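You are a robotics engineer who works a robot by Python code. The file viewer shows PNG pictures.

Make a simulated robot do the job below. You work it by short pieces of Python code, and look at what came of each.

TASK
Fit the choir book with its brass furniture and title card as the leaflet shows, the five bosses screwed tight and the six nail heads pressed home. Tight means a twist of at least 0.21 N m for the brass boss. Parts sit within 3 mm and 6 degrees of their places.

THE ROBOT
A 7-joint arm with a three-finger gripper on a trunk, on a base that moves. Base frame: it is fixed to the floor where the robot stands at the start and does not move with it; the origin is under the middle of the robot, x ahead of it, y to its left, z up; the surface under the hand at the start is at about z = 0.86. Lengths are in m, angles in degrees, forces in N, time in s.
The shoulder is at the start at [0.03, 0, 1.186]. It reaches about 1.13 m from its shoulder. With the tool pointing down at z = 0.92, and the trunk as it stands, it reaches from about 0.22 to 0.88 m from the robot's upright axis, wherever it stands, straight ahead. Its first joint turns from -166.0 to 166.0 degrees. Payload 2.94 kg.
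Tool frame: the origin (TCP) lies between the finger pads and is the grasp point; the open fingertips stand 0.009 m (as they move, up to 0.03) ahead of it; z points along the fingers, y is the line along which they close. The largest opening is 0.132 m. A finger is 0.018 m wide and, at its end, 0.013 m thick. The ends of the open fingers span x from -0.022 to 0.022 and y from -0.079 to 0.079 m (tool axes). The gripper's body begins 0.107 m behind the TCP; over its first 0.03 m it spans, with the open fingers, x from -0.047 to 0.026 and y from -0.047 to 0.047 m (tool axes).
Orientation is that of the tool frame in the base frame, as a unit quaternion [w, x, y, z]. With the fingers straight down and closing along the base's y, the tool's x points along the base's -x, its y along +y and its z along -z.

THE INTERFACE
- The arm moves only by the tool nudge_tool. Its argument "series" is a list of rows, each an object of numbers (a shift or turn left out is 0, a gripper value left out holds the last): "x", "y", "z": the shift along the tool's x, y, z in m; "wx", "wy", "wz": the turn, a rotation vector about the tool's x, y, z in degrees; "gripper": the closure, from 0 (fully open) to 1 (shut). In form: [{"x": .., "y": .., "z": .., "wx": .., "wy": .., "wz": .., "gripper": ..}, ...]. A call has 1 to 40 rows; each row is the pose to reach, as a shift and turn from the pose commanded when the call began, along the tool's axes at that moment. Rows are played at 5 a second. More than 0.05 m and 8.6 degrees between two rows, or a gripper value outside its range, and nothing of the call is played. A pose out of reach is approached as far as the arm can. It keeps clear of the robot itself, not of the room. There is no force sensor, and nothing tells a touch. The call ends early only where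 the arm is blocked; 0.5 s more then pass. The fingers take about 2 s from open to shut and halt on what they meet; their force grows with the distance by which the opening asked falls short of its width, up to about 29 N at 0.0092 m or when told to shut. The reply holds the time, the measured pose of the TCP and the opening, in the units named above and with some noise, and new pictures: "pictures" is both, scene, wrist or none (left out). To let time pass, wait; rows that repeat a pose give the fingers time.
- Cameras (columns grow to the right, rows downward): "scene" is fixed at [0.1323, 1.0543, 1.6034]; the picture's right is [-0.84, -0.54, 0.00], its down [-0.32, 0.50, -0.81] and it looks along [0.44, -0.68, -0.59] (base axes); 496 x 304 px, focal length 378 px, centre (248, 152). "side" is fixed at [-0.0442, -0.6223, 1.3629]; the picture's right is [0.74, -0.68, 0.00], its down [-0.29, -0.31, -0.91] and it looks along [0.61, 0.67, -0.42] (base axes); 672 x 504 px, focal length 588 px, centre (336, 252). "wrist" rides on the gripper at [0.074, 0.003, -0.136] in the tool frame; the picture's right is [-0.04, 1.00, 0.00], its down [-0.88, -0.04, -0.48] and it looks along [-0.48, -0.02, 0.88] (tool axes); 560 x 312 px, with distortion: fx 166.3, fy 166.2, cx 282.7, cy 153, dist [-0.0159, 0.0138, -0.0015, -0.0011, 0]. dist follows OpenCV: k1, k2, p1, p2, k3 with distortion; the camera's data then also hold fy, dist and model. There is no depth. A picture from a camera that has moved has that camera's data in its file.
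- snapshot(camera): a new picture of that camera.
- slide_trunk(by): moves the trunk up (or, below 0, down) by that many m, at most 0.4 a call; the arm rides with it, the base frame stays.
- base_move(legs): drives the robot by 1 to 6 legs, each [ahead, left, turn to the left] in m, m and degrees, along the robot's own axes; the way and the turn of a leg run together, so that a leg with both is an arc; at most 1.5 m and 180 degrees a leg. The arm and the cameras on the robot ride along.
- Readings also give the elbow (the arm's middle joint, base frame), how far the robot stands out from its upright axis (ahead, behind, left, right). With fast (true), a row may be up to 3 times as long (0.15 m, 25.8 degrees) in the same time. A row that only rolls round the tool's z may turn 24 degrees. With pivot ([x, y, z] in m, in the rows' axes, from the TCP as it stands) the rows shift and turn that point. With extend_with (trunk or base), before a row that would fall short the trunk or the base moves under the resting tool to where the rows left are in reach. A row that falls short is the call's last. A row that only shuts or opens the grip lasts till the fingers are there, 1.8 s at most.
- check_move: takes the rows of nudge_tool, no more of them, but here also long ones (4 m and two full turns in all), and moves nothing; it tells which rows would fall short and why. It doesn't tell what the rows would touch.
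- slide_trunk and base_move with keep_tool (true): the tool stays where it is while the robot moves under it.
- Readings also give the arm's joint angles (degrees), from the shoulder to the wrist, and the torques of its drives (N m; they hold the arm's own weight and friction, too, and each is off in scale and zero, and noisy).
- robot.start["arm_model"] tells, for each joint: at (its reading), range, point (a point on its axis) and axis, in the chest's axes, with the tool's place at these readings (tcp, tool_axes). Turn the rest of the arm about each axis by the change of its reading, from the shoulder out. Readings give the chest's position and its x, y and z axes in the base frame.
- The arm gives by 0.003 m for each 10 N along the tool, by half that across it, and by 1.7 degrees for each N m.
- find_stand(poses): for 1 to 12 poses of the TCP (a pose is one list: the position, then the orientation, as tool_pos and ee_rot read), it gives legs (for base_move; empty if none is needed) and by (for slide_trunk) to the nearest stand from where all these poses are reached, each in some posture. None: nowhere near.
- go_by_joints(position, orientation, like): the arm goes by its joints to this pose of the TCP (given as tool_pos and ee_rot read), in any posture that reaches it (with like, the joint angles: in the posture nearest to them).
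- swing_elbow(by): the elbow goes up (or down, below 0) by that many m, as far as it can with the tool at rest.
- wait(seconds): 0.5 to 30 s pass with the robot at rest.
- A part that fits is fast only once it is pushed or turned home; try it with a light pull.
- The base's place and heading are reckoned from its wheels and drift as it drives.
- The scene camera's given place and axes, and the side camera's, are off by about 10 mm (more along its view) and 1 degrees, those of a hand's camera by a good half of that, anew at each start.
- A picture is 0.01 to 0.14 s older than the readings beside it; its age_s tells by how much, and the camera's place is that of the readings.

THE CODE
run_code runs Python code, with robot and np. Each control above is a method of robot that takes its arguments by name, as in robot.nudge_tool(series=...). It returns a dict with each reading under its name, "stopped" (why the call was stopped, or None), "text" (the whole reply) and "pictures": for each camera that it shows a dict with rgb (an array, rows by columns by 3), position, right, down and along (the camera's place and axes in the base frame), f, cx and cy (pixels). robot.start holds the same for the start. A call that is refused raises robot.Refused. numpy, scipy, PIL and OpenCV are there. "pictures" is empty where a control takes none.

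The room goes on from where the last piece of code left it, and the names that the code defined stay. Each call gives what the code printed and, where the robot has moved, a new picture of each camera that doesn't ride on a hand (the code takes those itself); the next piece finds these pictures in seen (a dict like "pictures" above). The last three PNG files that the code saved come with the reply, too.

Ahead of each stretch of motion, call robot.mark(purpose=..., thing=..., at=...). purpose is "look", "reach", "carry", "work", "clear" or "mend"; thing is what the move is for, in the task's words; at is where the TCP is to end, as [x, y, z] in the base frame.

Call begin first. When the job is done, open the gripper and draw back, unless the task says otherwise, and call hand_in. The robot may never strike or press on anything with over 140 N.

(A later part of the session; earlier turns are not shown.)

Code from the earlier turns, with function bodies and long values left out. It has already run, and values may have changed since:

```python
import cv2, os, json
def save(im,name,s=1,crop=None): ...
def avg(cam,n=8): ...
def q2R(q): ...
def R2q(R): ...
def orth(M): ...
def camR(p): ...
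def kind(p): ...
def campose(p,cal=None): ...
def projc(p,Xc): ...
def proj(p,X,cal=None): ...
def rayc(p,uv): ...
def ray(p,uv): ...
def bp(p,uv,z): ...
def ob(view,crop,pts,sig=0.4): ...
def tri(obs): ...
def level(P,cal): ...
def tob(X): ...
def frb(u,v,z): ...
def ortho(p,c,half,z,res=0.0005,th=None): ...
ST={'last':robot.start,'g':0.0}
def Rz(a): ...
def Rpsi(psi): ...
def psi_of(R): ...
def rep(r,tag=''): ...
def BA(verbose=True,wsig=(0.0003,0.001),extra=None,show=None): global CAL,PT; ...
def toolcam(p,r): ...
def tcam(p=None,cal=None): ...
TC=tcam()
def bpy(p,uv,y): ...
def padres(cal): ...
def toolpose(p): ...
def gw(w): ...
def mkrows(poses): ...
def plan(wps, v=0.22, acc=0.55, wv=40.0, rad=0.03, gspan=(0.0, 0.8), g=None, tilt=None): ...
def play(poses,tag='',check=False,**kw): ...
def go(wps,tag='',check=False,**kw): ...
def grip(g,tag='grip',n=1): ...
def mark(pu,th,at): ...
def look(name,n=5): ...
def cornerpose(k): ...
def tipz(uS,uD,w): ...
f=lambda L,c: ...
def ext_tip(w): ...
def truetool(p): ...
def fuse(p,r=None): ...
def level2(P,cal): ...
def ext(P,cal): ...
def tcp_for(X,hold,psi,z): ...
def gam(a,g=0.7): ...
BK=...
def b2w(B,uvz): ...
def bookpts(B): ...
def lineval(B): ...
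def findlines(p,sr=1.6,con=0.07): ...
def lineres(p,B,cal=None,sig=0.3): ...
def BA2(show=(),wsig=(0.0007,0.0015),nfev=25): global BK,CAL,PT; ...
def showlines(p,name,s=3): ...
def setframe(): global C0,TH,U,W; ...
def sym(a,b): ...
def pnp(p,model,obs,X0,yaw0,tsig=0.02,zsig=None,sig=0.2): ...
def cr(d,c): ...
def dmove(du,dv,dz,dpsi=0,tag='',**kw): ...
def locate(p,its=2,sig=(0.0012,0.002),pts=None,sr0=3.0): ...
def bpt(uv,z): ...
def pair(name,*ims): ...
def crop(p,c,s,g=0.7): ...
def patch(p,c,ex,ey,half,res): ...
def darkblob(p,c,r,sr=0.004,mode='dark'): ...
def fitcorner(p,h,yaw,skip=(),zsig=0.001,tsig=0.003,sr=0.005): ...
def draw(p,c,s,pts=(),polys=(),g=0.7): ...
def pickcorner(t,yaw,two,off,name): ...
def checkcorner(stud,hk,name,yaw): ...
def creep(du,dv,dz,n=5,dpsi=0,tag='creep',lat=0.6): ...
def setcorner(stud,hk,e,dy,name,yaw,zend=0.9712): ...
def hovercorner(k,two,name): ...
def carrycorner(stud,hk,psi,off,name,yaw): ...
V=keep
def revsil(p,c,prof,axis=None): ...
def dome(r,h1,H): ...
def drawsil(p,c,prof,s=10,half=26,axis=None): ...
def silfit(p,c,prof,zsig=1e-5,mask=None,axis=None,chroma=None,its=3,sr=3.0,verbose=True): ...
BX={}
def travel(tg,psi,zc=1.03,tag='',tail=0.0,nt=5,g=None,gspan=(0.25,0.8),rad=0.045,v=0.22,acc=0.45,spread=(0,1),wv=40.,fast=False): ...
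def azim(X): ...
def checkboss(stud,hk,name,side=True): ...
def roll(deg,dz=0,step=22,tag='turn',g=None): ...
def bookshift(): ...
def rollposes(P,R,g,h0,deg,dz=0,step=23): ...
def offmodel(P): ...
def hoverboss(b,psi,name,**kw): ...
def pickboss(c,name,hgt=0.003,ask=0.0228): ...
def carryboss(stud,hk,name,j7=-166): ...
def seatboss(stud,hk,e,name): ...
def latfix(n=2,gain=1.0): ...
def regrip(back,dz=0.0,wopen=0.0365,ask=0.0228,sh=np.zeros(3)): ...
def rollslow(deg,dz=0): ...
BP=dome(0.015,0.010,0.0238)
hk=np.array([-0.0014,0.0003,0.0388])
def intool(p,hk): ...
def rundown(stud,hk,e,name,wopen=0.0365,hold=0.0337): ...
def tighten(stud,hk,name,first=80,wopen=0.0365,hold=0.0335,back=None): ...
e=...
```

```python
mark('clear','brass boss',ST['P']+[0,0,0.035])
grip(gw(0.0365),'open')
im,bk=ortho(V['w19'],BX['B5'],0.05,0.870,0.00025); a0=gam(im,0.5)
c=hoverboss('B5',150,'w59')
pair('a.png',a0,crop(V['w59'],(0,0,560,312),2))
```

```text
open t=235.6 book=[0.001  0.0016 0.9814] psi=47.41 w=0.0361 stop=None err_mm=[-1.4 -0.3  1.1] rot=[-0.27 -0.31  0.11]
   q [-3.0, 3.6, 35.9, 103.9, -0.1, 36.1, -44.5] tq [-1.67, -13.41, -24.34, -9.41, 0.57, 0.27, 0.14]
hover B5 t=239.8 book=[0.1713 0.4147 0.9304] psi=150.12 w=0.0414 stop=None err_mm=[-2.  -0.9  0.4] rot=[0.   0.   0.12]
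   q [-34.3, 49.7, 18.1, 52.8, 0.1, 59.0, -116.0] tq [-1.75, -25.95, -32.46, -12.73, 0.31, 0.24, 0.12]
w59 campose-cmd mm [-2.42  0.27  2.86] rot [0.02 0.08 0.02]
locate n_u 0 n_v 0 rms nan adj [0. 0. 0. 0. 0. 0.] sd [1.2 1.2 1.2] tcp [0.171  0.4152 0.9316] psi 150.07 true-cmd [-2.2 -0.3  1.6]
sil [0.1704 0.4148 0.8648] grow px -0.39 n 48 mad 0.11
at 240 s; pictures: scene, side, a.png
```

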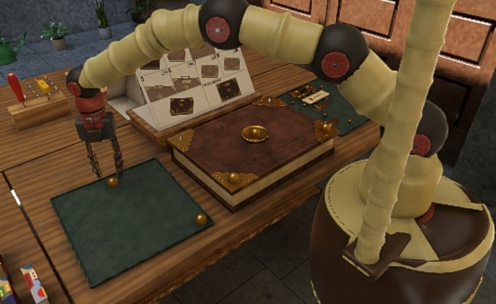

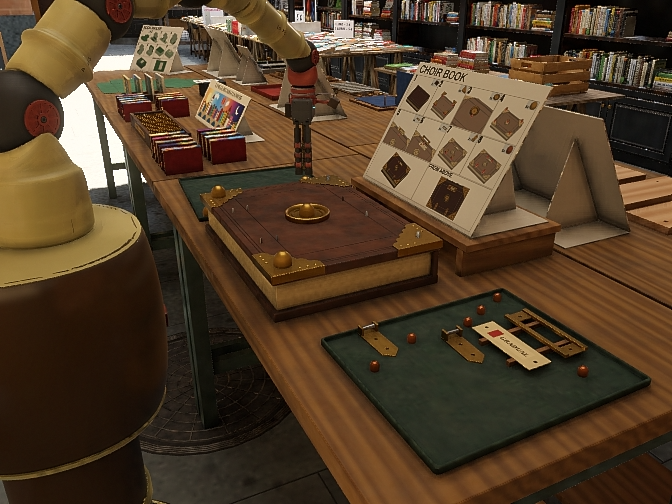

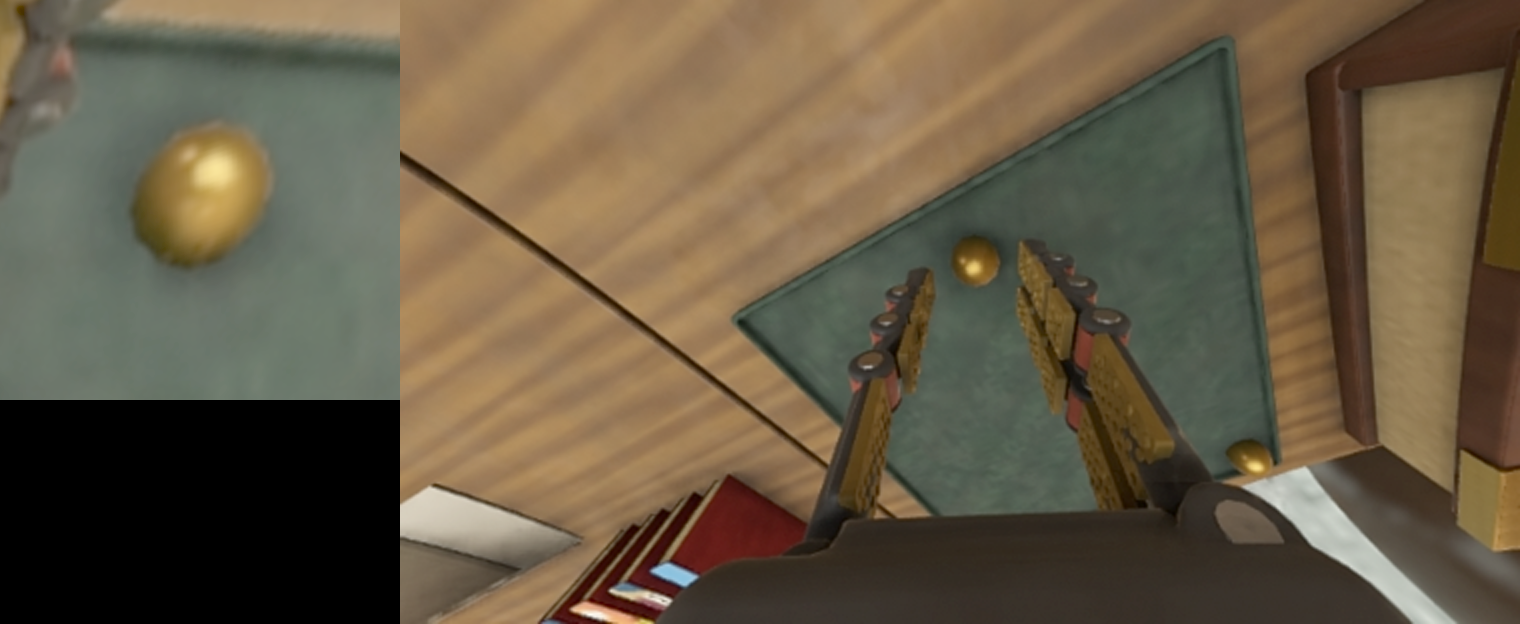

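```python
h0=pickboss(c,'w60'); os.rename('b.png','c.png')
hk=np.array([-0.0009+0.5*h0[0],0.0002,h0[2]])
e=carryboss('sFL',hk,'w61')
```

```text
down t=241.9 book=[0.1711 0.4146 0.8984] psi=150.12 w=0.0414 stop=None err_mm=[-1.7 -1.   1.3] rot=[0.   0.   0.12]
   q [-34.3, 51.8, 18.9, 52.2, 0.1, 56.7, -116.0] tq [-1.23, -26.17, -31.97, -12.64, 0.39, 0.26, 0.16]
w60 campose-cmd mm [-2.41 -0.15  2.92] rot [ 0.01 -0.02  0.03]
sil [0.1701 0.4146 0.8648] grow px -0.15 n 48 mad 0.16
boss base in tool [-0.3229  0.5345 34.3946]
close t=242.8 book=[0.1704 0.415  0.8984] psi=150.12 w=0.029 stop=None err_mm=[-2.3 -0.4  1.3] rot=[-0.06  0.15  0.12]
   q [-34.3, 51.8, 18.9, 52.2, 0.1, 56.8, -116.0] tq [-1.14, -25.69, -32.58, -13.23, 0.39, 0.32, 0.13]
w60c campose-cmd mm [-2.83  0.03  1.82] rot [-0.07  0.18  0.09]
carry t=246.3 book=[0.1358 0.188  0.9943] psi=-175.59 w=0.029 stop=None err_mm=[-2.5 -3.1  2. ] rot=[ 0.    0.   -0.15]
   q [-19.2, 24.2, 27.4, 78.3, 0.2, 49.7, -165.5] tq [-1.81, -21.38, -29.91, -11.93, 0.26, -0.04, 0.09]
w61 campose-cmd mm [-3.37 -0.65  1.84] rot [ 0.18  0.08 -0.12]
locate n_u 164 n_v 81 rms 0.09 adj [ 1.3  0.  -0.2 -0.8 -2.2  0.5] sd [0.12 0.22 0.31] tcp [0.1366 0.1894 0.9939] psi -175.54 true-cmd [-1.3 -2.   1.5]
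base - stud foot [ 0.9527 -0.8211 15.9871]
at 246 s; pictures: scene, side, c.png, a.png
```

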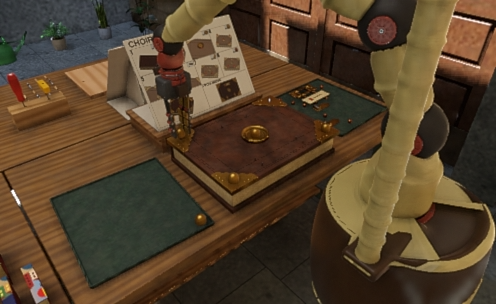

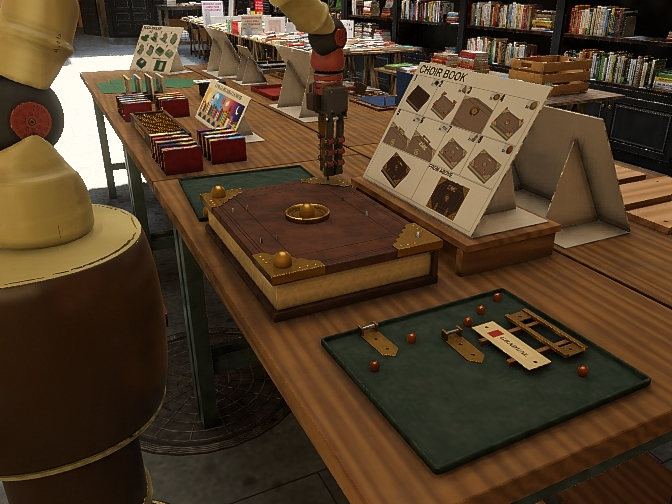

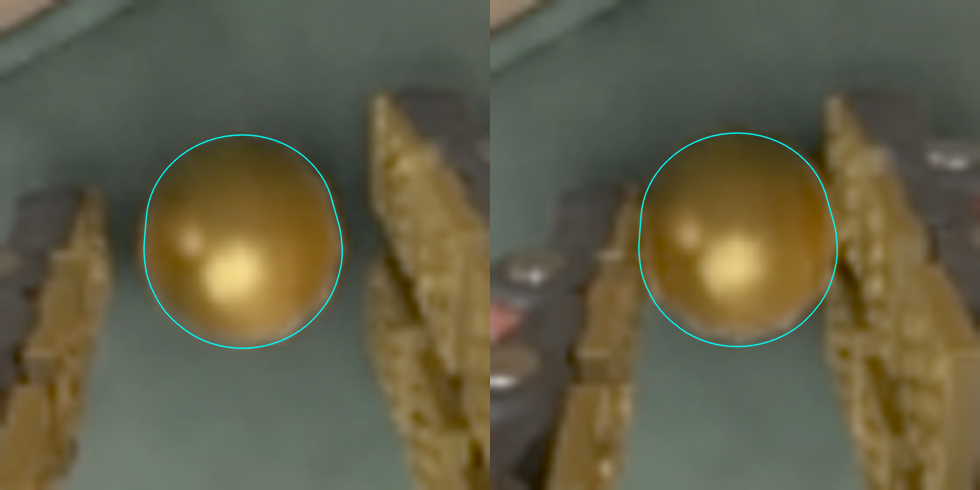

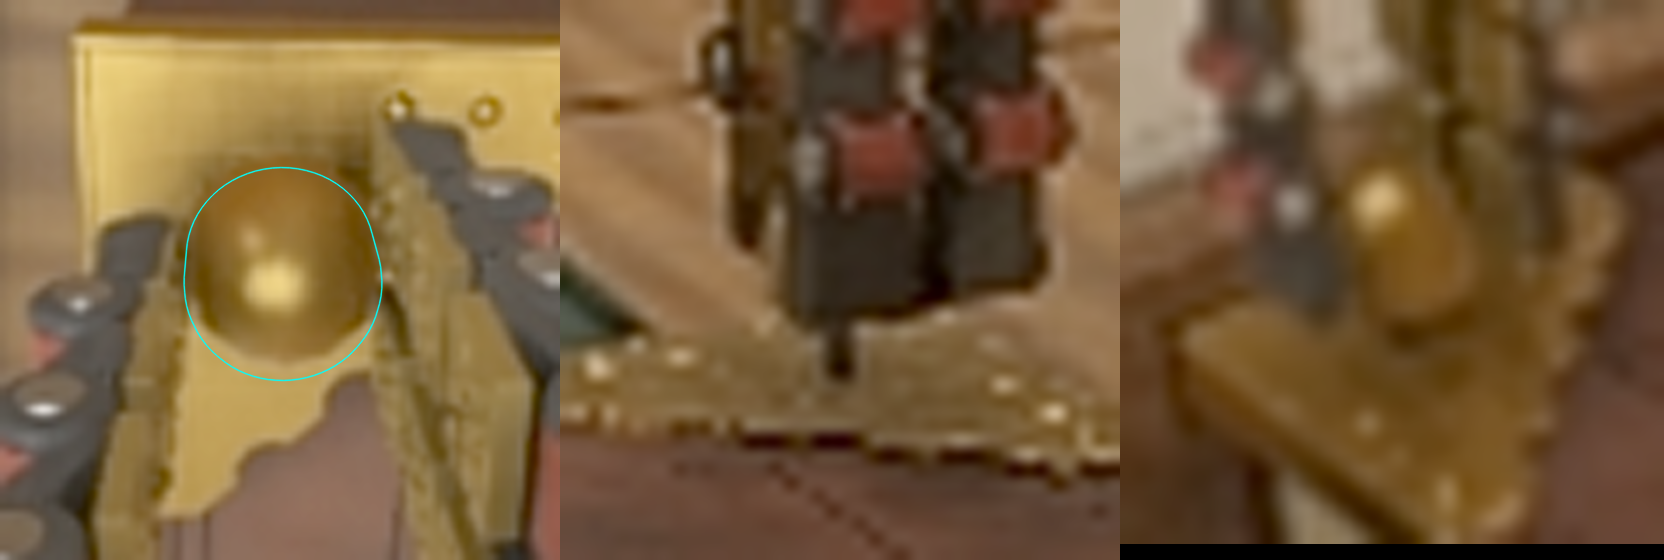

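```python
def tile(v,hk_):
    p=V[v]; c_=(268,121,310,165); a=crop(p,c_,10,0.8).copy(); hull=revsil(TC,np.array(hk_),BP,np.diag([1,-1,-1.]))
    cv2.polylines(a,[np.int32(((hull-c_[:2])*10-0.5)*16)],True,(0,255,255),1,cv2.LINE_AA,4); return a
pair('a.png',tile('w31',[-0.001,0.0002,0.034]),tile('w48',[-0.001,0.0002,0.0329]),tile('w55',[-0.0016,0.0002,0.0388]),tile('w61',[0.0005,0.0002,0.0344]))
```

```text
at 246 s; pictures: a.png
```

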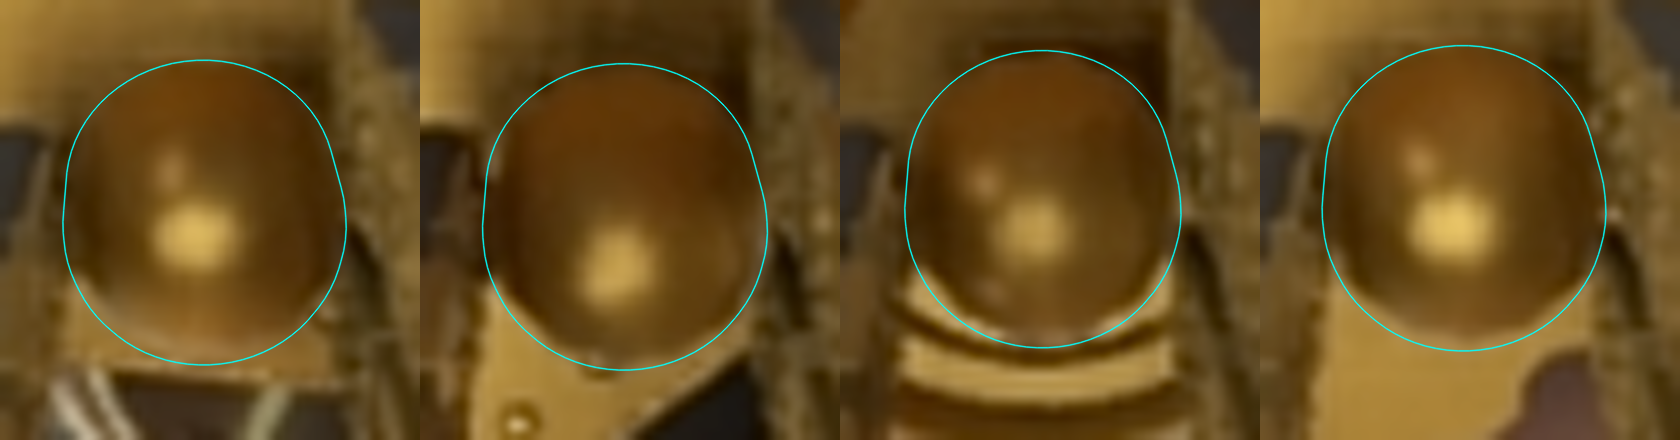

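```python
hk=np.array([0.0002,0.0002,0.0344]); P,R=truetool(V['w61']); e=tob(P+R@hk)-tob(PT['sFL']); e[2]+=BK['hs']/2; print(e*1000)
e=seatboss('sFL',hk,e,'w62')
if e[2]<0.008 and np.hypot(*e[:2])<0.002:
    e=rundown('sFL',hk,e,'w63_')
    tighten('sFL',hk,'w64',first=100)
```

```text
[ 2.2104 -0.723  15.9833]
creep t=247.2 book=[0.1345 0.189  0.9907] psi=-175.59 w=0.029 stop=None err_mm=[-2.2 -2.6  0.9] rot=[ 0.    0.   -0.15]
   q [-19.4, 24.2, 27.6, 78.5, 0.2, 49.3, -165.4] tq [-1.17, -20.01, -29.97, -12.88, 0.49, 0.11, 0.08]
w62a campose-cmd mm [-3.65 -1.62  1.86] rot [-0.02  0.01 -0.19]
locate n_u 163 n_v 81 rms 0.1 adj [ 1.2  1.2  0.   0.6 -2.   1.2] sd [0.12 0.21 0.32] tcp [0.1347 0.1909 0.9911] psi -175.54 true-cmd [-1.5 -0.9  1.3]
base - stud foot [ 0.3211  0.7531 13.2246]
creep t=248.7 book=[0.1339 0.1903 0.9839] psi=-175.46 w=0.029 stop=None err_mm=[-2.  -0.8  2.3] rot=[ 0.01  0.11 -0.02]
   q [-19.4, 24.8, 27.8, 78.3, 0.2, 48.9, -165.4] tq [-1.67, -20.27, -30.88, -13.28, 0.52, -1.09, 0.03]
w62b campose-cmd mm [-4.21  0.28  3.46] rot [ 0.11  0.12 -0.14]
locate n_u 157 n_v 77 rms 0.09 adj [ 1.4 -0.7  0.1  0.7 -1.4 -0.5] sd [0.11 0.19 0.3 ] tcp [0.1344 0.1904 0.9845] psi -175.55 true-cmd [-1.6 -0.9  2.9]
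base - stud foot [-0.0824  0.3004  6.6009]
turn t=252.6 book=[0.1344 0.1891 0.9841] psi=-146.86 w=0.029 stop=None err_mm=[-1.9 -2.1  2.9] rot=[ 0.    0.   -0.02]
   q [-19.4, 24.6, 28.1, 78.3, 0.1, 48.7, 166.1] tq [-1.45, -19.04, -28.55, -11.65, 0.47, -0.51, 0.16]
w63_1 campose-cmd mm [-3.97 -0.5   3.26] rot [ 0.14  0.02 -0.11]
locate n_u 84 n_v 32 rms 0.06 adj [ 1.3  0.6 -0.3 -0.6  1.   2.8] sd [0.25 0.24 0.49] tcp [0.1342 0.1902 0.9841] psi -146.75 true-cmd [-1.7 -1.   2.9]
base - stud foot [-0.1519  0.184   6.2277]
regrip t=258.3 book=[0.1337 0.189  0.9819] psi=-173.74 w=0.0302 stop=None err_mm=[-2.2 -2.   0.9] rot=[-0.23  0.02  0.1 ]
   q [-19.6, 24.4, 28.4, 78.3, -0.2, 48.6, -166.6] tq [-3.58, -20.36, -30.01, -11.99, 1.12, 0.07, 0.13]
turn t=262.3 book=[0.1326 0.1887 0.9817] psi=-147.09 w=0.0282 stop=None err_mm=[-3.3 -1.9  1.9] rot=[-0.26  0.2  -0.25]
   q [-19.5, 24.8, 28.4, 77.9, -0.3, 48.8, 166.6] tq [-1.82, -19.93, -29.84, -12.83, 1.04, -1.65, 0.12]
w63_2 campose-cmd mm [-3.99 -1.43  2.85] rot [-0.21  0.21 -0.24]
locate n_u 88 n_v 32 rms 0.07 adj [ 1.7  0.1 -0.4  0.3  0.5  0.6] sd [0.23 0.21 0.45] tcp [0.1338 0.1895 0.9818] psi -147.05 true-cmd [-2.  -1.5  2. ]
base - stud foot [-0.683  -0.6908  3.9344]
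regrip t=267.9 book=[0.1332 0.1897 0.9812] psi=-173.74 w=0.0296 stop=None err_mm=[-2.1 -1.   1.5] rot=[0.02 0.23 0.1 ]
   q [-19.5, 24.6, 28.5, 78.0, 0.0, 48.8, -167.0] tq [-0.95, -20.2, -30.39, -12.77, 0.29, -0.34, 0.12]
turn t=271.7 book=[0.1326 0.1899 0.9796] psi=-147.09 w=0.0292 stop=None err_mm=[-2.6 -0.6  1.1] rot=[ 0.14 -0.21 -0.25]
   q [-19.3, 24.3, 28.7, 78.3, 0.3, 48.0, 166.1] tq [-0.73, -20.3, -28.71, -10.68, 0.01, 1.05, 0.16]
w63_3 campose-cmd mm [-2.17 -0.92  2.23] rot [ 0.22 -0.34 -0.25]
locate n_u 86 n_v 30 rms 0.06 adj [1.3 0.6 0.5 1.2 0.1 7.6] sd [0.24 0.26 0.46] tcp [0.1342 0.1905 0.9806] psi -146.65 true-cmd [-0.9 -0.5  2.1]
base - stud foot [-0.0194  0.6671  2.7181]
regrip t=277.3 book=[0.1328 0.1898 0.9799] psi=-174.67 w=0.029 stop=None err_mm=[-2.6 -0.8  1.6] rot=[0.01 0.11 0.07]
   q [-19.4, 24.6, 28.6, 77.8, 0.1, 48.8, -166.1] tq [-2.09, -20.47, -30.18, -12.03, 0.76, -0.08, 0.06]
tighten t=279.2 book=[0.1354 0.1899 0.9802] psi=85.49 w=0.029 stop=None err_mm=[-0.1 -1.5  2.2] rot=[ 0.03 -0.25  0.23]
   q [-19.4, 24.3, 28.8, 78.1, 0.1, 48.1, -66.4] tq [0.31, -20.23, -27.89, -9.7, -0.02, 1.93, 0.15]
tighten t=280.2 book=[0.135  0.1891 0.9799] psi=55.68 w=0.0291 stop=None err_mm=[-0.7 -2.2  1.9] rot=[-0.11 -0.4   0.42]
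   q [-19.4, 24.2, 28.9, 78.2, -0.1, 48.0, -36.4] tq [-1.85, -19.83, -26.91, -10.22, 0.98, 0.97, 0.2]
tighten t=281.2 book=[0.1338 0.1885 0.9799] psi=26.00 w=0.0296 stop=None err_mm=[-2.  -2.4  1.9] rot=[-0.21 -0.24  0.74]
   q [-19.5, 24.4, 28.8, 78.1, -0.2, 48.2, -6.5] tq [-2.85, -19.91, -28.63, -11.08, 1.55, 0.27, 0.33]
tighten t=281.8 book=[0.1355 0.1896 0.9798] psi=19.80 w=0.0292 stop=None err_mm=[-0.1 -1.8  1.8] rot=[-0.23 -0.12  0.54]
   q [-19.5, 24.4, 28.8, 78.0, -0.2, 48.4, -0.4] tq [-2.7, -20.09, -28.08, -9.84, 1.7, 1.57, 0.27]
tighten t=282.5 book=[0.1351 0.1894 0.9798] psi=13.72 w=0.0292 stop=None err_mm=[-0.5 -1.9  1.8] rot=[-0.23 -0.11  0.46]
   q [-19.5, 24.4, 28.8, 78.0, -0.4, 48.3, 5.9] tq [-2.4, -20.33, -28.32, -10.24, 1.55, 1.27, 0.26]
tighten t=283.2 book=[0.1336 0.1901 0.9805] psi=7.87 w=0.0292 stop=None err_mm=[-1.7 -0.8  2.5] rot=[-0.46  0.04  0.61]
   q [-19.5, 24.5, 28.8, 78.0, -0.5, 48.5, 11.9] tq [-1.54, -19.61, -28.26, -10.76, 1.07, 1.14, 0.32]
tighten t=284.0 book=[0.1335 0.1903 0.9805] psi=1.77 w=0.0292 stop=None err_mm=[-1.8 -0.6  2.5] rot=[-0.32  0.16  0.51]
   q [-19.5, 24.7, 28.7, 77.8, -0.4, 48.7, 17.8] tq [-1.59, -19.02, -28.92, -11.01, 0.91, -0.14, 0.17]
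tighten t=284.8 book=[0.1334 0.189  0.9788] psi=-4.39 w=0.0286 stop=None err_mm=[-2.3 -1.8  0.8] rot=[-0.43  0.2   0.35]
   q [-19.5, 24.8, 28.7, 77.7, -0.3, 48.8, 24.0] tq [-0.9, -20.03, -28.7, -11.51, 0.71, -1.24, 0.23]
tighten t=285.5 book=[0.1321 0.1895 0.9798] psi=-10.15 w=0.0286 stop=None err_mm=[-3.3 -0.9  1.8] rot=[0.03 0.11 0.59]
   q [-19.5, 24.6, 28.7, 77.9, 0.0, 48.7, 29.5] tq [-0.93, -20.78, -29.76, -12.75, 0.4, -0.94, 0.27]
tighten t=286.4 book=[0.1326 0.1897 0.9797] psi=-15.85 w=0.0292 stop=None err_mm=[-2.8 -0.9  1.7] rot=[-0.11  0.03  0.89]
   q [-19.5, 24.6, 28.8, 78.0, -0.1, 48.5, 35.2] tq [-0.79, -21.32, -30.04, -12.31, 0.55, -0.39, 0.45]
tighten t=287.1 book=[0.1324 0.1898 0.9798] psi=-18.60 w=0.0296 stop=None err_mm=[-3.  -0.7  1.8] rot=[0.04 0.11 1.14]
   q [-19.4, 24.5, 28.8, 78.0, 0.2, 48.5, 37.9] tq [-0.68, -20.64, -30.54, -13.13, 0.49, -0.52, 0.47]
TIGHT after 205 [(0.15, 0.23), (0.2, 0.42), (0.33, 0.74), (0.27, 0.54), (0.26, 0.46), (0.32, 0.61), (0.17, 0.51), (0.23, 0.35), (0.27, 0.59), (0.45, 0.89), (0.47, 1.14)]
w64 campose-cmd mm [-2.01  1.27  2.01] rot [0.11 0.02 0.99]
locate n_u 130 n_v 74 rms 0.14 adj [-0.3 -0.2  0.1 -2.8  2.9  7.5] sd [0.34 0.11 0.24] tcp [0.1322 0.1907 0.98  ] psi -18.25 true-cmd [-2.9  0.1  2. ]
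base - stud foot [-2.659   0.8772  2.0683]
at 287 s; pictures: scene, side, a.png
```

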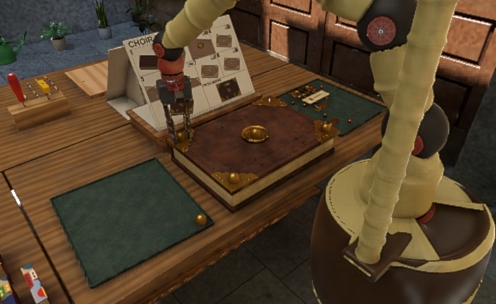

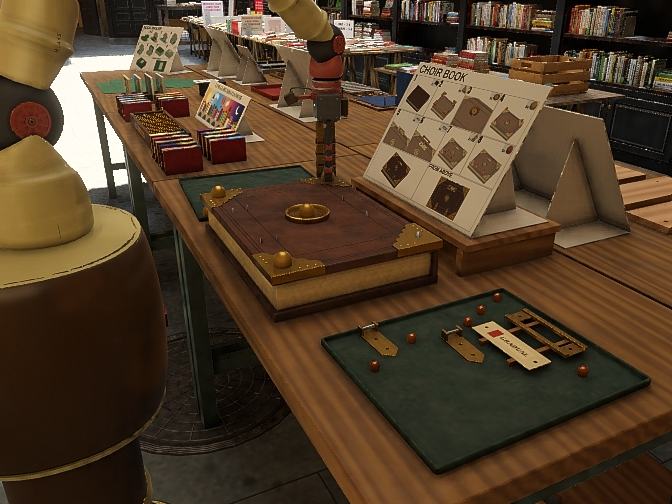

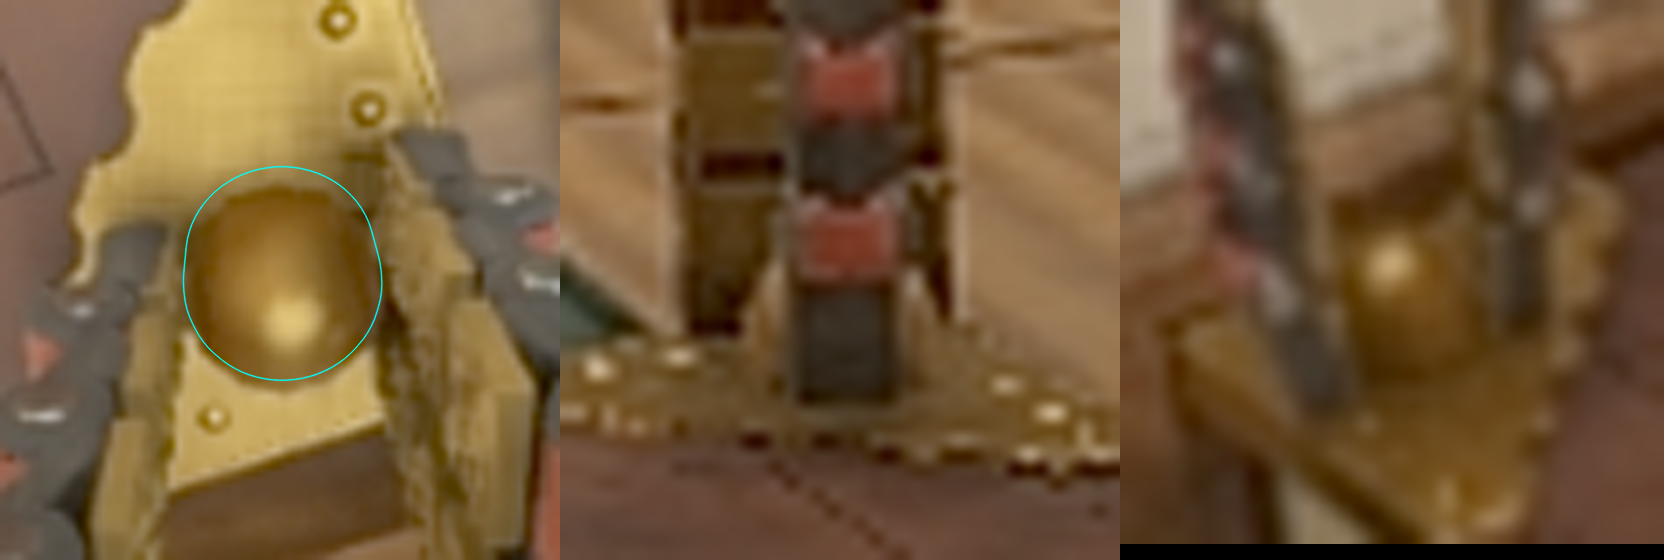

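```python
mark('clear','brass boss',ST['P']+[0,0,0.035])
grip(gw(0.042),'open')
c=hoverboss('B1',45,'w65')
h0=pickboss(c,'w66',hgt=0.0072); os.rename('b.png','c.png')
print(ST['last']['grip_width'])
```

```text
open t=288.3 book=[0.1337 0.1905 0.9785] psi=-19.69 w=0.0421 stop=None err_mm=[-1.5 -0.5  0.5] rot=[0.15 0.07 0.05]
   q [-19.4, 24.6, 28.7, 77.9, 0.1, 48.6, 38.9] tq [-1.66, -19.87, -30.31, -12.34, 0.44, 0.21, 0.07]
hover B1 t=291.3 book=[-0.1215  0.3021  0.9324] psi=44.91 w=0.0421 stop=None err_mm=[-1.2 -2.9  1.2] rot=[ 0.11  0.03 -0.09]
   q [-42.9, 7.8, 39.5, 101.6, 0.2, 30.9, -2.3] tq [-1.48, -14.71, -26.19, -8.69, 0.51, 0.16, 0.17]
w65 campose-cmd mm [-1.58 -1.29  2.83] rot [ 0.05 -0.09 -0.13]
locate n_u 26 n_v 83 rms 0.17 adj [-0.1 -1.2 -0.2  0.3 -0.1 -0.4] sd [0.13 0.2  0.34] tcp [-0.1216  0.3017  0.933 ] psi 44.87 true-cmd [-1.4 -3.2  1.8]
sil [-0.1232  0.3024  0.8648] grow px -0.37 n 48 mad 0.14
down t=292.6 book=[-0.1241  0.3023  0.9034] psi=44.91 w=0.0421 stop=None err_mm=[-3.1 -1.6  1.4] rot=[ 0.11  0.03 -0.09]
   q [-43.1, 10.4, 41.1, 100.6, 0.2, 27.6, -2.2] tq [-1.8, -15.29, -25.19, -7.42, 0.46, 0.02, 0.13]
w66 campose-cmd mm [-3.05 -1.04  1.24] rot [ 0.05  0.1  -0.13]
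sil [-0.1248  0.3025  0.8648] grow px -0.27 n 48 mad 0.15
boss base in tool [ 0.4658  0.3562 38.5071]
close t=293.9 book=[-0.1242  0.3018  0.9035] psi=44.80 w=0.029 stop=None err_mm=[-3.3 -2.   1.5] rot=[ 0.06  0.25 -0.2 ]
   q [-43.0, 10.5, 41.1, 100.5, 0.2, 27.8, -2.2] tq [-1.33, -15.18, -25.8, -8.16, 0.39, 0.23, 0.13]
w66c campose-cmd mm [-2.02 -1.18  1.59] rot [ 0.02  0.12 -0.1 ]
0.029
at 294 s; pictures: scene, side, c.png
```

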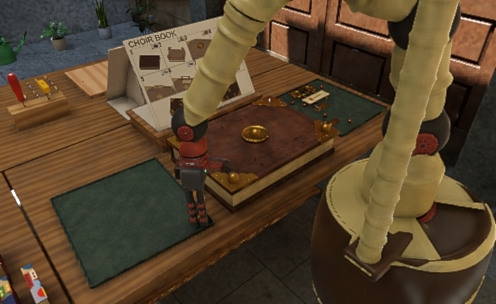

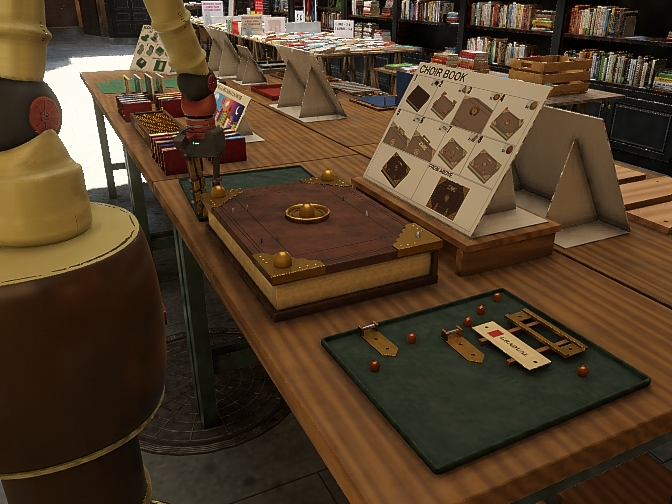

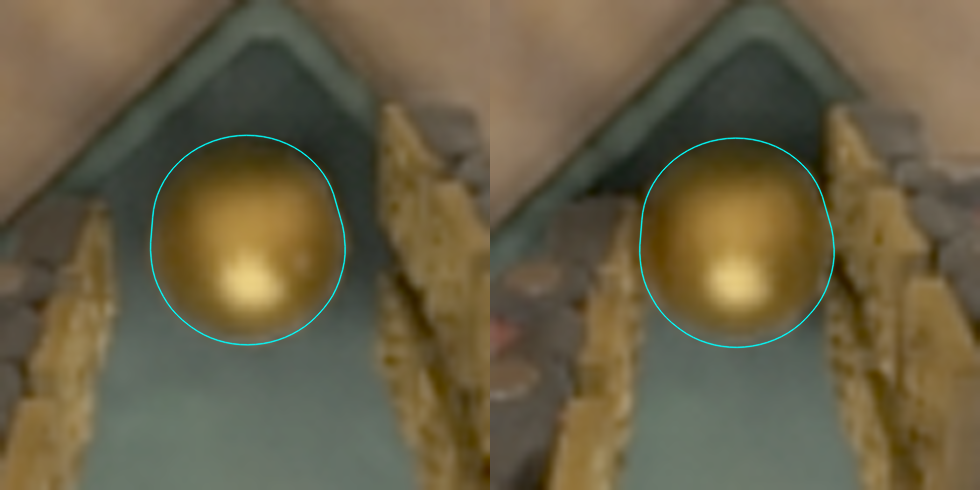

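```python
hk=np.array([-0.0002,0.0002,0.0385])
_t=travel
def travel2(tg,psi,**kw):
    kw['zc']=1.035; kw['rad']=0.03; return _t(tg,psi,**kw)
travel=travel2
e=carryboss('sFR',hk,'w67'); travel=_t
os.rename('a.png','b.png')
pair('a.png',tile('w55',[-0.0016,0.0002,0.0388]),tile('w61',[0.0002,0.0002,0.0344]),tile('w67',hk))
```

```text
carry t=299.7 book=[ 0.1352 -0.1903  0.9992] psi=151.24 w=0.029 stop=None err_mm=[-1.2 -1.9  2.4] rot=[ 0.11 -0.04 -0.08]
   q [15.4, 22.1, 28.5, 80.3, 0.3, 48.7, -167.1] tq [-1.53, -19.64, -30.36, -12.49, 0.26, 0.15, 0.17]
w67 campose-cmd mm [-1.04 -0.49  2.76] rot [ 0.09 -0.22 -0.17]
locate n_u 109 n_v 30 rms 0.16 adj [-0.  -0.  -0.9  1.  -1.3  0.5] sd [0.22 0.19 0.54] tcp [ 0.1351 -0.1895  0.9985] psi 151.23 true-cmd [-1.  -1.1  1.6]
base - stud foot [ 0.3058  0.5196 16.4992]
at 300 s; pictures: scene, side, b.png, a.png
```

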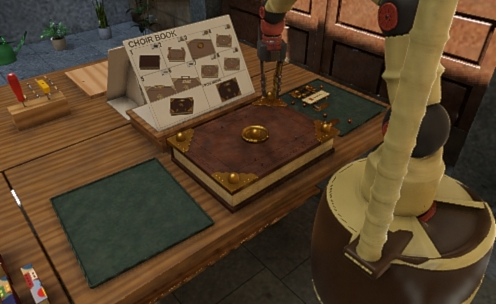

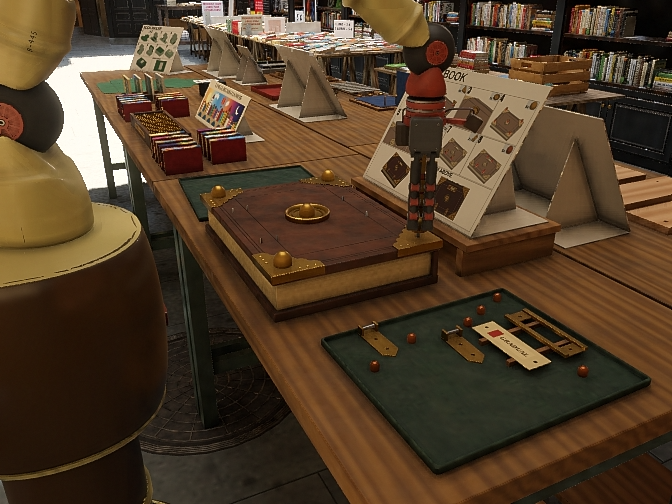

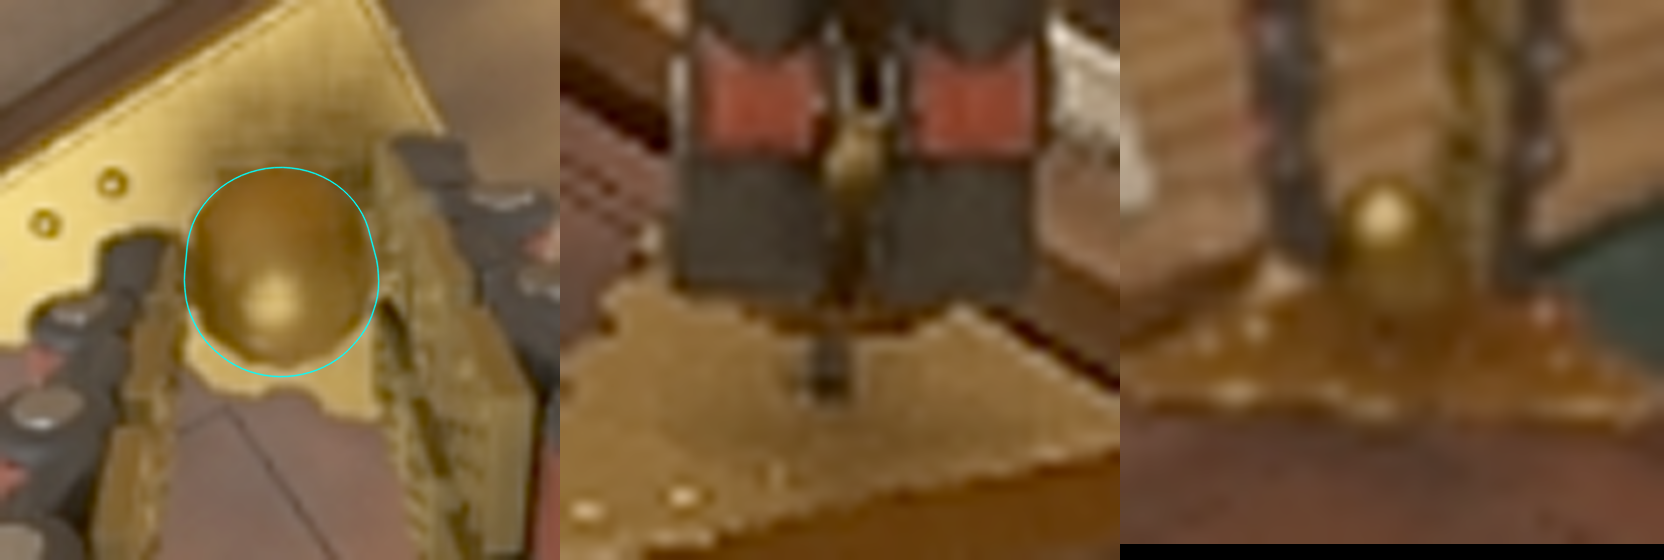

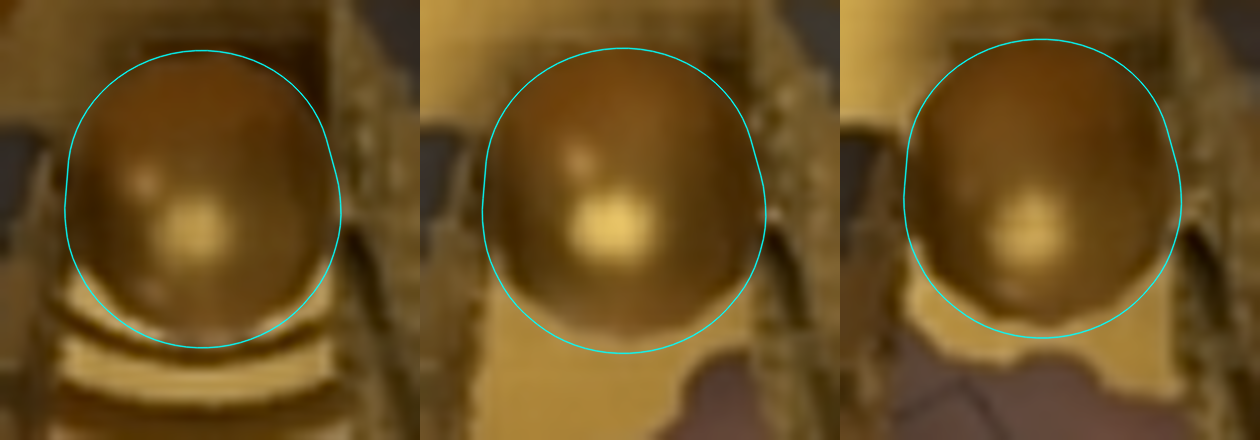

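```python
e=seatboss('sFR',hk,e,'w68')
if e[2]<0.008 and np.hypot(*e[:2])<0.002:
    e=rundown('sFR',hk,e,'w69_')
    tighten('sFR',hk,'w70',first=125)
```

```text
creep t=301.1 book=[ 0.1347 -0.1905  0.9886] psi=151.25 w=0.029 stop=None err_mm=[-1.4 -1.7  3.3] rot=[ 0.06 -0.15 -0.08]
   q [15.4, 22.7, 28.9, 80.3, 0.3, 47.7, -167.0] tq [-1.55, -18.66, -27.9, -11.05, 0.59, -0.16, 0.04]
w68b campose-cmd mm [-1.81  0.33  4.67] rot [ 0.11 -0.11 -0.1 ]
locate n_u 106 n_v 32 rms 0.09 adj [ 0.2 -0.3 -0.6 -0.3 -0.6 -0.3] sd [0.22 0.16 0.5 ] tcp [ 0.1345 -0.1898  0.9887] psi 151.22 true-cmd [-1.3 -1.   3.3]
base - stud foot [-0.2459  0.1688  6.6607]
turn t=304.9 book=[ 0.1338 -0.1899  0.9871] psi=177.92 w=0.0286 stop=None err_mm=[-2.1 -0.9  2.2] rot=[-0.15 -0.21 -0.4 ]
   q [15.4, 22.8, 29.0, 80.2, 0.1, 47.5, 166.3] tq [-2.63, -18.46, -26.87, -10.23, 0.77, 0.05, 0.18]
w69_1 campose-cmd mm [-2.77 -0.4   4.86] rot [-0.11 -0.12 -0.28]
locate n_u 178 n_v 91 rms 0.11 adj [ 1.7  0.2 -1.2  2.   0.5 11.5] sd [0.17 0.17 0.27] tcp [ 0.1348 -0.1898  0.9873] psi 178.65 true-cmd [-1.  -1.   2.4]
base - stud foot [0.1018 0.0127 5.3169]
regrip t=310.3 book=[ 0.1345 -0.1898  0.981 ] psi=151.46 w=0.0297 stop=None err_mm=[-1.3 -1.  -0.1] rot=[ 0.06 -0.15  0.13]
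   q [15.4, 23.0, 29.5, 80.1, 0.3, 47.1, -167.2] tq [-0.64, -19.94, -28.76, -11.52, -0.09, 0.18, 0.15]
turn t=314.1 book=[ 0.134  -0.1902  0.9795] psi=178.39 w=0.029 stop=None err_mm=[-1.9 -1.2 -0.4] rot=[ 0.21 -0.15  0.07]
   q [15.5, 23.0, 29.5, 80.1, 0.4, 47.0, 165.8] tq [-1.37, -19.87, -29.89, -12.21, 0.58, -0.05, 0.03]
w69_2 campose-cmd mm [-2.41  0.4   1.41] rot [ 0.1  -0.06  0.02]
locate n_u 175 n_v 88 rms 0.08 adj [ 0.9  0.4 -0.2  1.1 -1.   8.8] sd [0.19 0.17 0.28] tcp [ 0.1343 -0.1893  0.9801] psi 178.87 true-cmd [-1.2 -0.5  0.2]
base - stud foot [-0.4077  0.5859 -1.8967]
regrip t=319.7 book=[ 0.1344 -0.1904  0.9807] psi=151.35 w=0.029 stop=None err_mm=[-1.5 -1.5  0.9] rot=[0.   0.   0.03]
   q [15.4, 23.0, 29.6, 79.9, 0.1, 47.2, -167.1] tq [-0.93, -20.15, -29.38, -11.5, -0.05, 0.02, 0.07]
turn t=323.6 book=[ 0.1337 -0.1902  0.9798] psi=178.28 w=0.029 stop=None err_mm=[-2.1 -1.1  1.2] rot=[-0.06 -0.34 -0.04]
   q [15.4, 23.1, 29.7, 79.9, 0.1, 47.0, 166.1] tq [-1.72, -18.58, -28.26, -11.75, 0.45, -0.39, 0.07]
w69_3 campose-cmd mm [-2.13 -1.62  3.21] rot [-0.07  0.01 -0.11]
locate n_u 175 n_v 87 rms 0.09 adj [ 1.2  0.6 -0.8  1.9  1.8  1.3] sd [0.19 0.18 0.29] tcp [ 0.1344 -0.1894  0.9801] psi 178.32 true-cmd [-1.2 -0.6  1.6]
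base - stud foot [-0.3562  0.4168 -1.8784]
regrip t=328.9 book=[ 0.1343 -0.1895  0.9794] psi=150.33 w=0.0298 stop=None err_mm=[-1.2 -0.8  1. ] rot=[-0.26 -0.01 -0.1 ]
   q [15.3, 22.9, 29.9, 80.0, -0.1, 46.8, -165.8] tq [-1.51, -19.96, -28.73, -11.23, 0.46, -0.06, 0.06]
tighten t=331.2 book=[ 0.1336 -0.1906  0.9786] psi=26.34 w=0.0298 stop=None err_mm=[-2.2 -1.7  0.5] rot=[0.11 0.01 0.91]
   q [15.5, 22.9, 29.9, 80.0, 0.1, 46.8, -42.1] tq [-0.95, -19.62, -28.15, -10.23, 0.94, 1.15, 0.31]
tighten t=331.9 book=[ 0.1341 -0.1908  0.9786] psi=19.34 w=0.029 stop=None err_mm=[-1.7 -2.   0.5] rot=[-0.23  0.23 -0.08]
   q [15.3, 23.1, 29.8, 79.7, -0.2, 47.2, -34.7] tq [-2.54, -20.27, -29.77, -11.14, 0.98, 0.35, 0.05]
tighten t=332.6 book=[ 0.1353 -0.1902  0.9783] psi=14.07 w=0.029 stop=None err_mm=[-0.4 -1.8  0.2] rot=[-0.36 -0.56  0.65]
   q [15.5, 22.6, 30.1, 80.3, 0.1, 46.1, -29.8] tq [-2.07, -20.12, -27.23, -8.7, 1.01, 2.32, 0.23]
tighten t=333.2 book=[ 0.1348 -0.1903  0.9783] psi=7.99 w=0.029 stop=None err_mm=[-0.9 -1.8  0.2] rot=[-0.14 -0.33  0.56]
   q [15.4, 22.9, 29.9, 80.0, 0.0, 46.7, -23.7] tq [-1.87, -19.84, -29.13, -11.21, 1.23, 0.9, 0.25]
tighten t=334.2 book=[ 0.1337 -0.1911  0.9779] psi=1.88 w=0.029 stop=None err_mm=[-2.2 -2.2 -0.2] rot=[-0.21  0.15  0.45]
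   q [15.3, 23.0, 29.9, 79.9, -0.3, 46.9, -17.1] tq [-3.21, -18.78, -27.97, -10.46, 1.79, 0.38, 0.31]
tighten t=335.0 book=[ 0.1334 -0.1908  0.9778] psi=-4.28 w=0.0289 stop=None err_mm=[-2.4 -1.8 -0.3] rot=[-0.05  0.36  0.29]
   q [15.3, 23.3, 29.7, 79.6, -0.3, 47.3, -11.1] tq [-2.39, -19.17, -28.7, -11.49, 1.52, -0.52, 0.21]
tighten t=335.9 book=[ 0.1337 -0.1902  0.9773] psi=-10.04 w=0.0289 stop=None err_mm=[-1.9 -1.3 -0.8] rot=[0.22 0.42 0.54]
   q [15.5, 23.6, 29.6, 79.4, 0.2, 47.8, -5.7] tq [-1.29, -19.64, -29.85, -13.66, 0.63, -2.16, 0.23]
tighten t=336.7 book=[ 0.1339 -0.1899  0.9772] psi=-15.85 w=0.0289 stop=None err_mm=[-1.7 -1.1 -0.9] rot=[0.43 0.23 0.73]
   q [15.5, 23.4, 29.7, 79.6, 0.3, 47.4, 0.0] tq [-2.12, -18.62, -28.64, -12.41, 1.15, -1.18, 0.39]
tighten t=337.3 book=[ 0.1341 -0.1899  0.978 ] psi=-18.38 w=0.029 stop=None err_mm=[-1.5 -1.2 -0.1] rot=[0.22 0.29 1.19]
   q [15.4, 23.4, 29.7, 79.5, 0.0, 47.6, 2.8] tq [-1.74, -20.13, -30.23, -12.69, 1.12, -1.23, 0.49]
TIGHT after 170 [(0.31, 0.91), (0.05, -0.08), (0.23, 0.64), (0.25, 0.56), (0.31, 0.45), (0.21, 0.29), (0.23, 0.54), (0.39, 0.73), (0.49, 1.19)]
w70 campose-cmd mm [-1.66 -0.5   1.77] rot [0.32 0.4  1.08]
locate n_u 160 n_v 67 rms 0.06 adj [-1.   0.1 -0.5 -1.4 -0.3  8.2] sd [0.24 0.3  0.19] tcp [ 0.1332 -0.1894  0.9785] psi -17.97 true-cmd [-2.2 -0.4  0.4]
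base - stud foot [-1.3894  0.703  -3.5085]
at 337 s; pictures: scene, side, a.png
```

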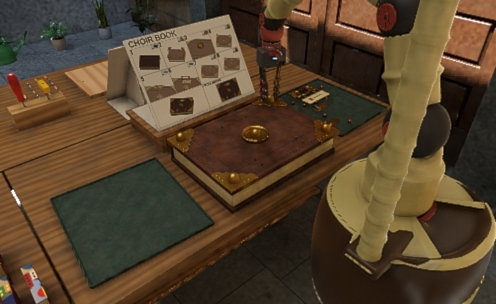

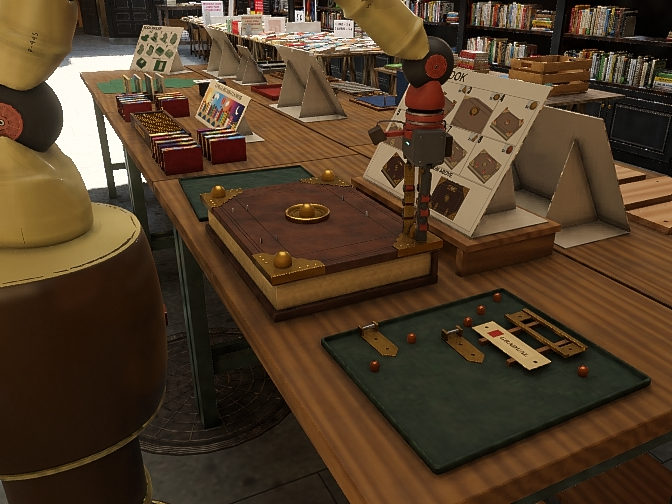

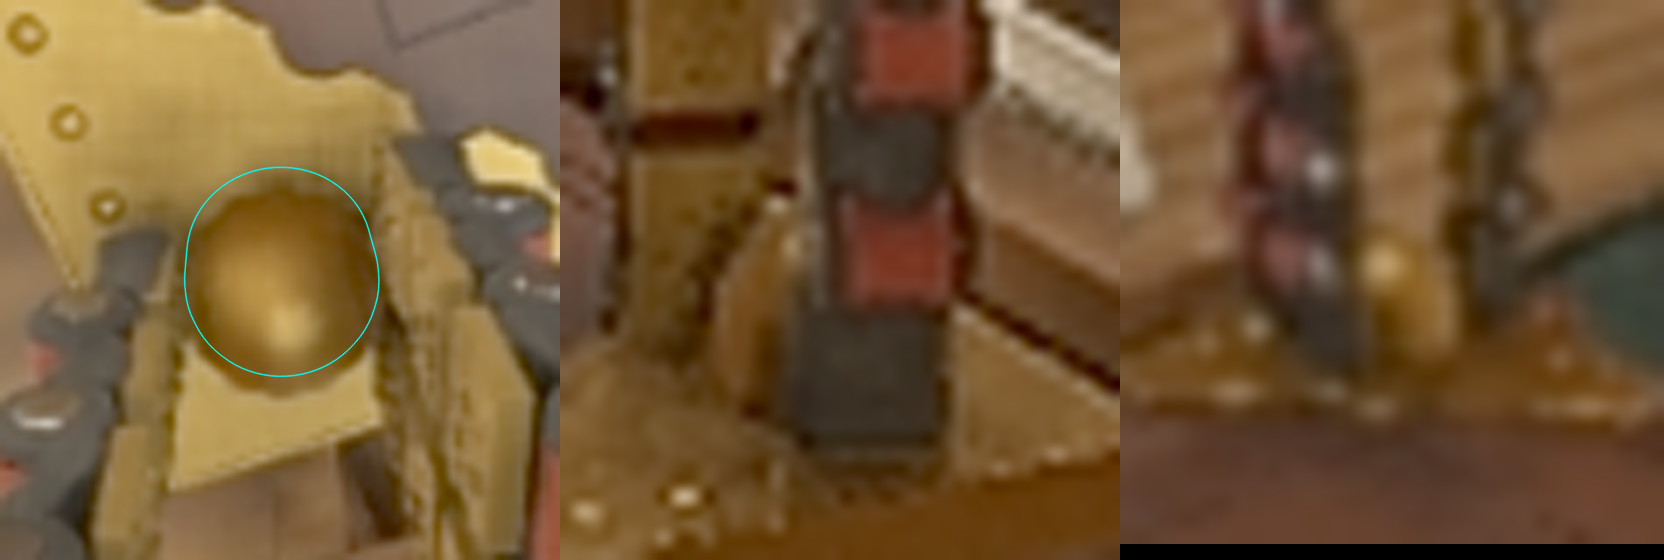

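```python
mark('clear','brass boss',ST['P']+[0,0,0.035])
grip(gw(0.042),'open')
def two(a,b):
    A,B=tob(PT[a]),tob(PT[b]); m=0.5*(A+B); d=A-B; return m,np.degrees(np.arctan2(d[1],d[0])),np.hypot(*d[:2])
m,ang,L=two('chL','chR'); print(m,ang,L, two('fhL','fhR'))
tg=frb(m[0],m[1],0.93); tg-=offmodel(tg)
mark('reach','title card',tg-[0,0,0.029])
travel(tg,ang-180,zc=1.02,tag='hover card',g=gw(0.053),gspan=(0.2,0.7),tail=0.008,nt=3)
p=look('w71'); fuse(p); locate(p)
pts=[darkblob(p,PT[k],0.0028,0.005)[0] for k in ['chL','chR']]
pair('a.png',draw(p,(190,30,420,230),7,pts,g=0.8))
```

```text
open t=338.6 book=[ 0.1353 -0.19    0.979 ] psi=-19.58 w=0.042 stop=None err_mm=[-0.4 -1.6  0.9] rot=[ 0.29 -0.22 -0.01]
   q [15.5, 23.1, 29.8, 79.8, 0.4, 46.9, 3.5] tq [-1.75, -20.06, -28.78, -11.03, 0.53, -0.04, 0.07]
[ 0.1299 -0.4503  0.8738] 91.23518979299894 0.1039466083621197 (array([ 0.1985, -0.4483,  0.8737]), np.float64(91.6237724788759), np.float64(0.10341655683229563))
hover card t=342.9 book=[ 0.1293 -0.4508  0.9288] psi=-88.59 w=0.0526 stop=None err_mm=[-1.4 -1.7 -0.2] rot=[ 0.14 -0.18  0.17]
   q [35.4, 42.6, 23.1, 60.2, 0.4, 53.7, 52.7] tq [-1.52, -24.48, -31.52, -12.27, 0.46, 0.13, 0.03]
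w71 campose-cmd mm [-1.08 -1.91  2.13] rot [-0.04 -0.22  0.21]
locate n_u 0 n_v 0 rms nan adj [0. 0. 0. 0. 0. 0.] sd [1.2 1.2 1.2] tcp [ 0.1295 -0.4508  0.93  ] psi -88.58 true-cmd [-1.2 -1.8  0.9]
at 343 s; pictures: scene, side, a.png
```

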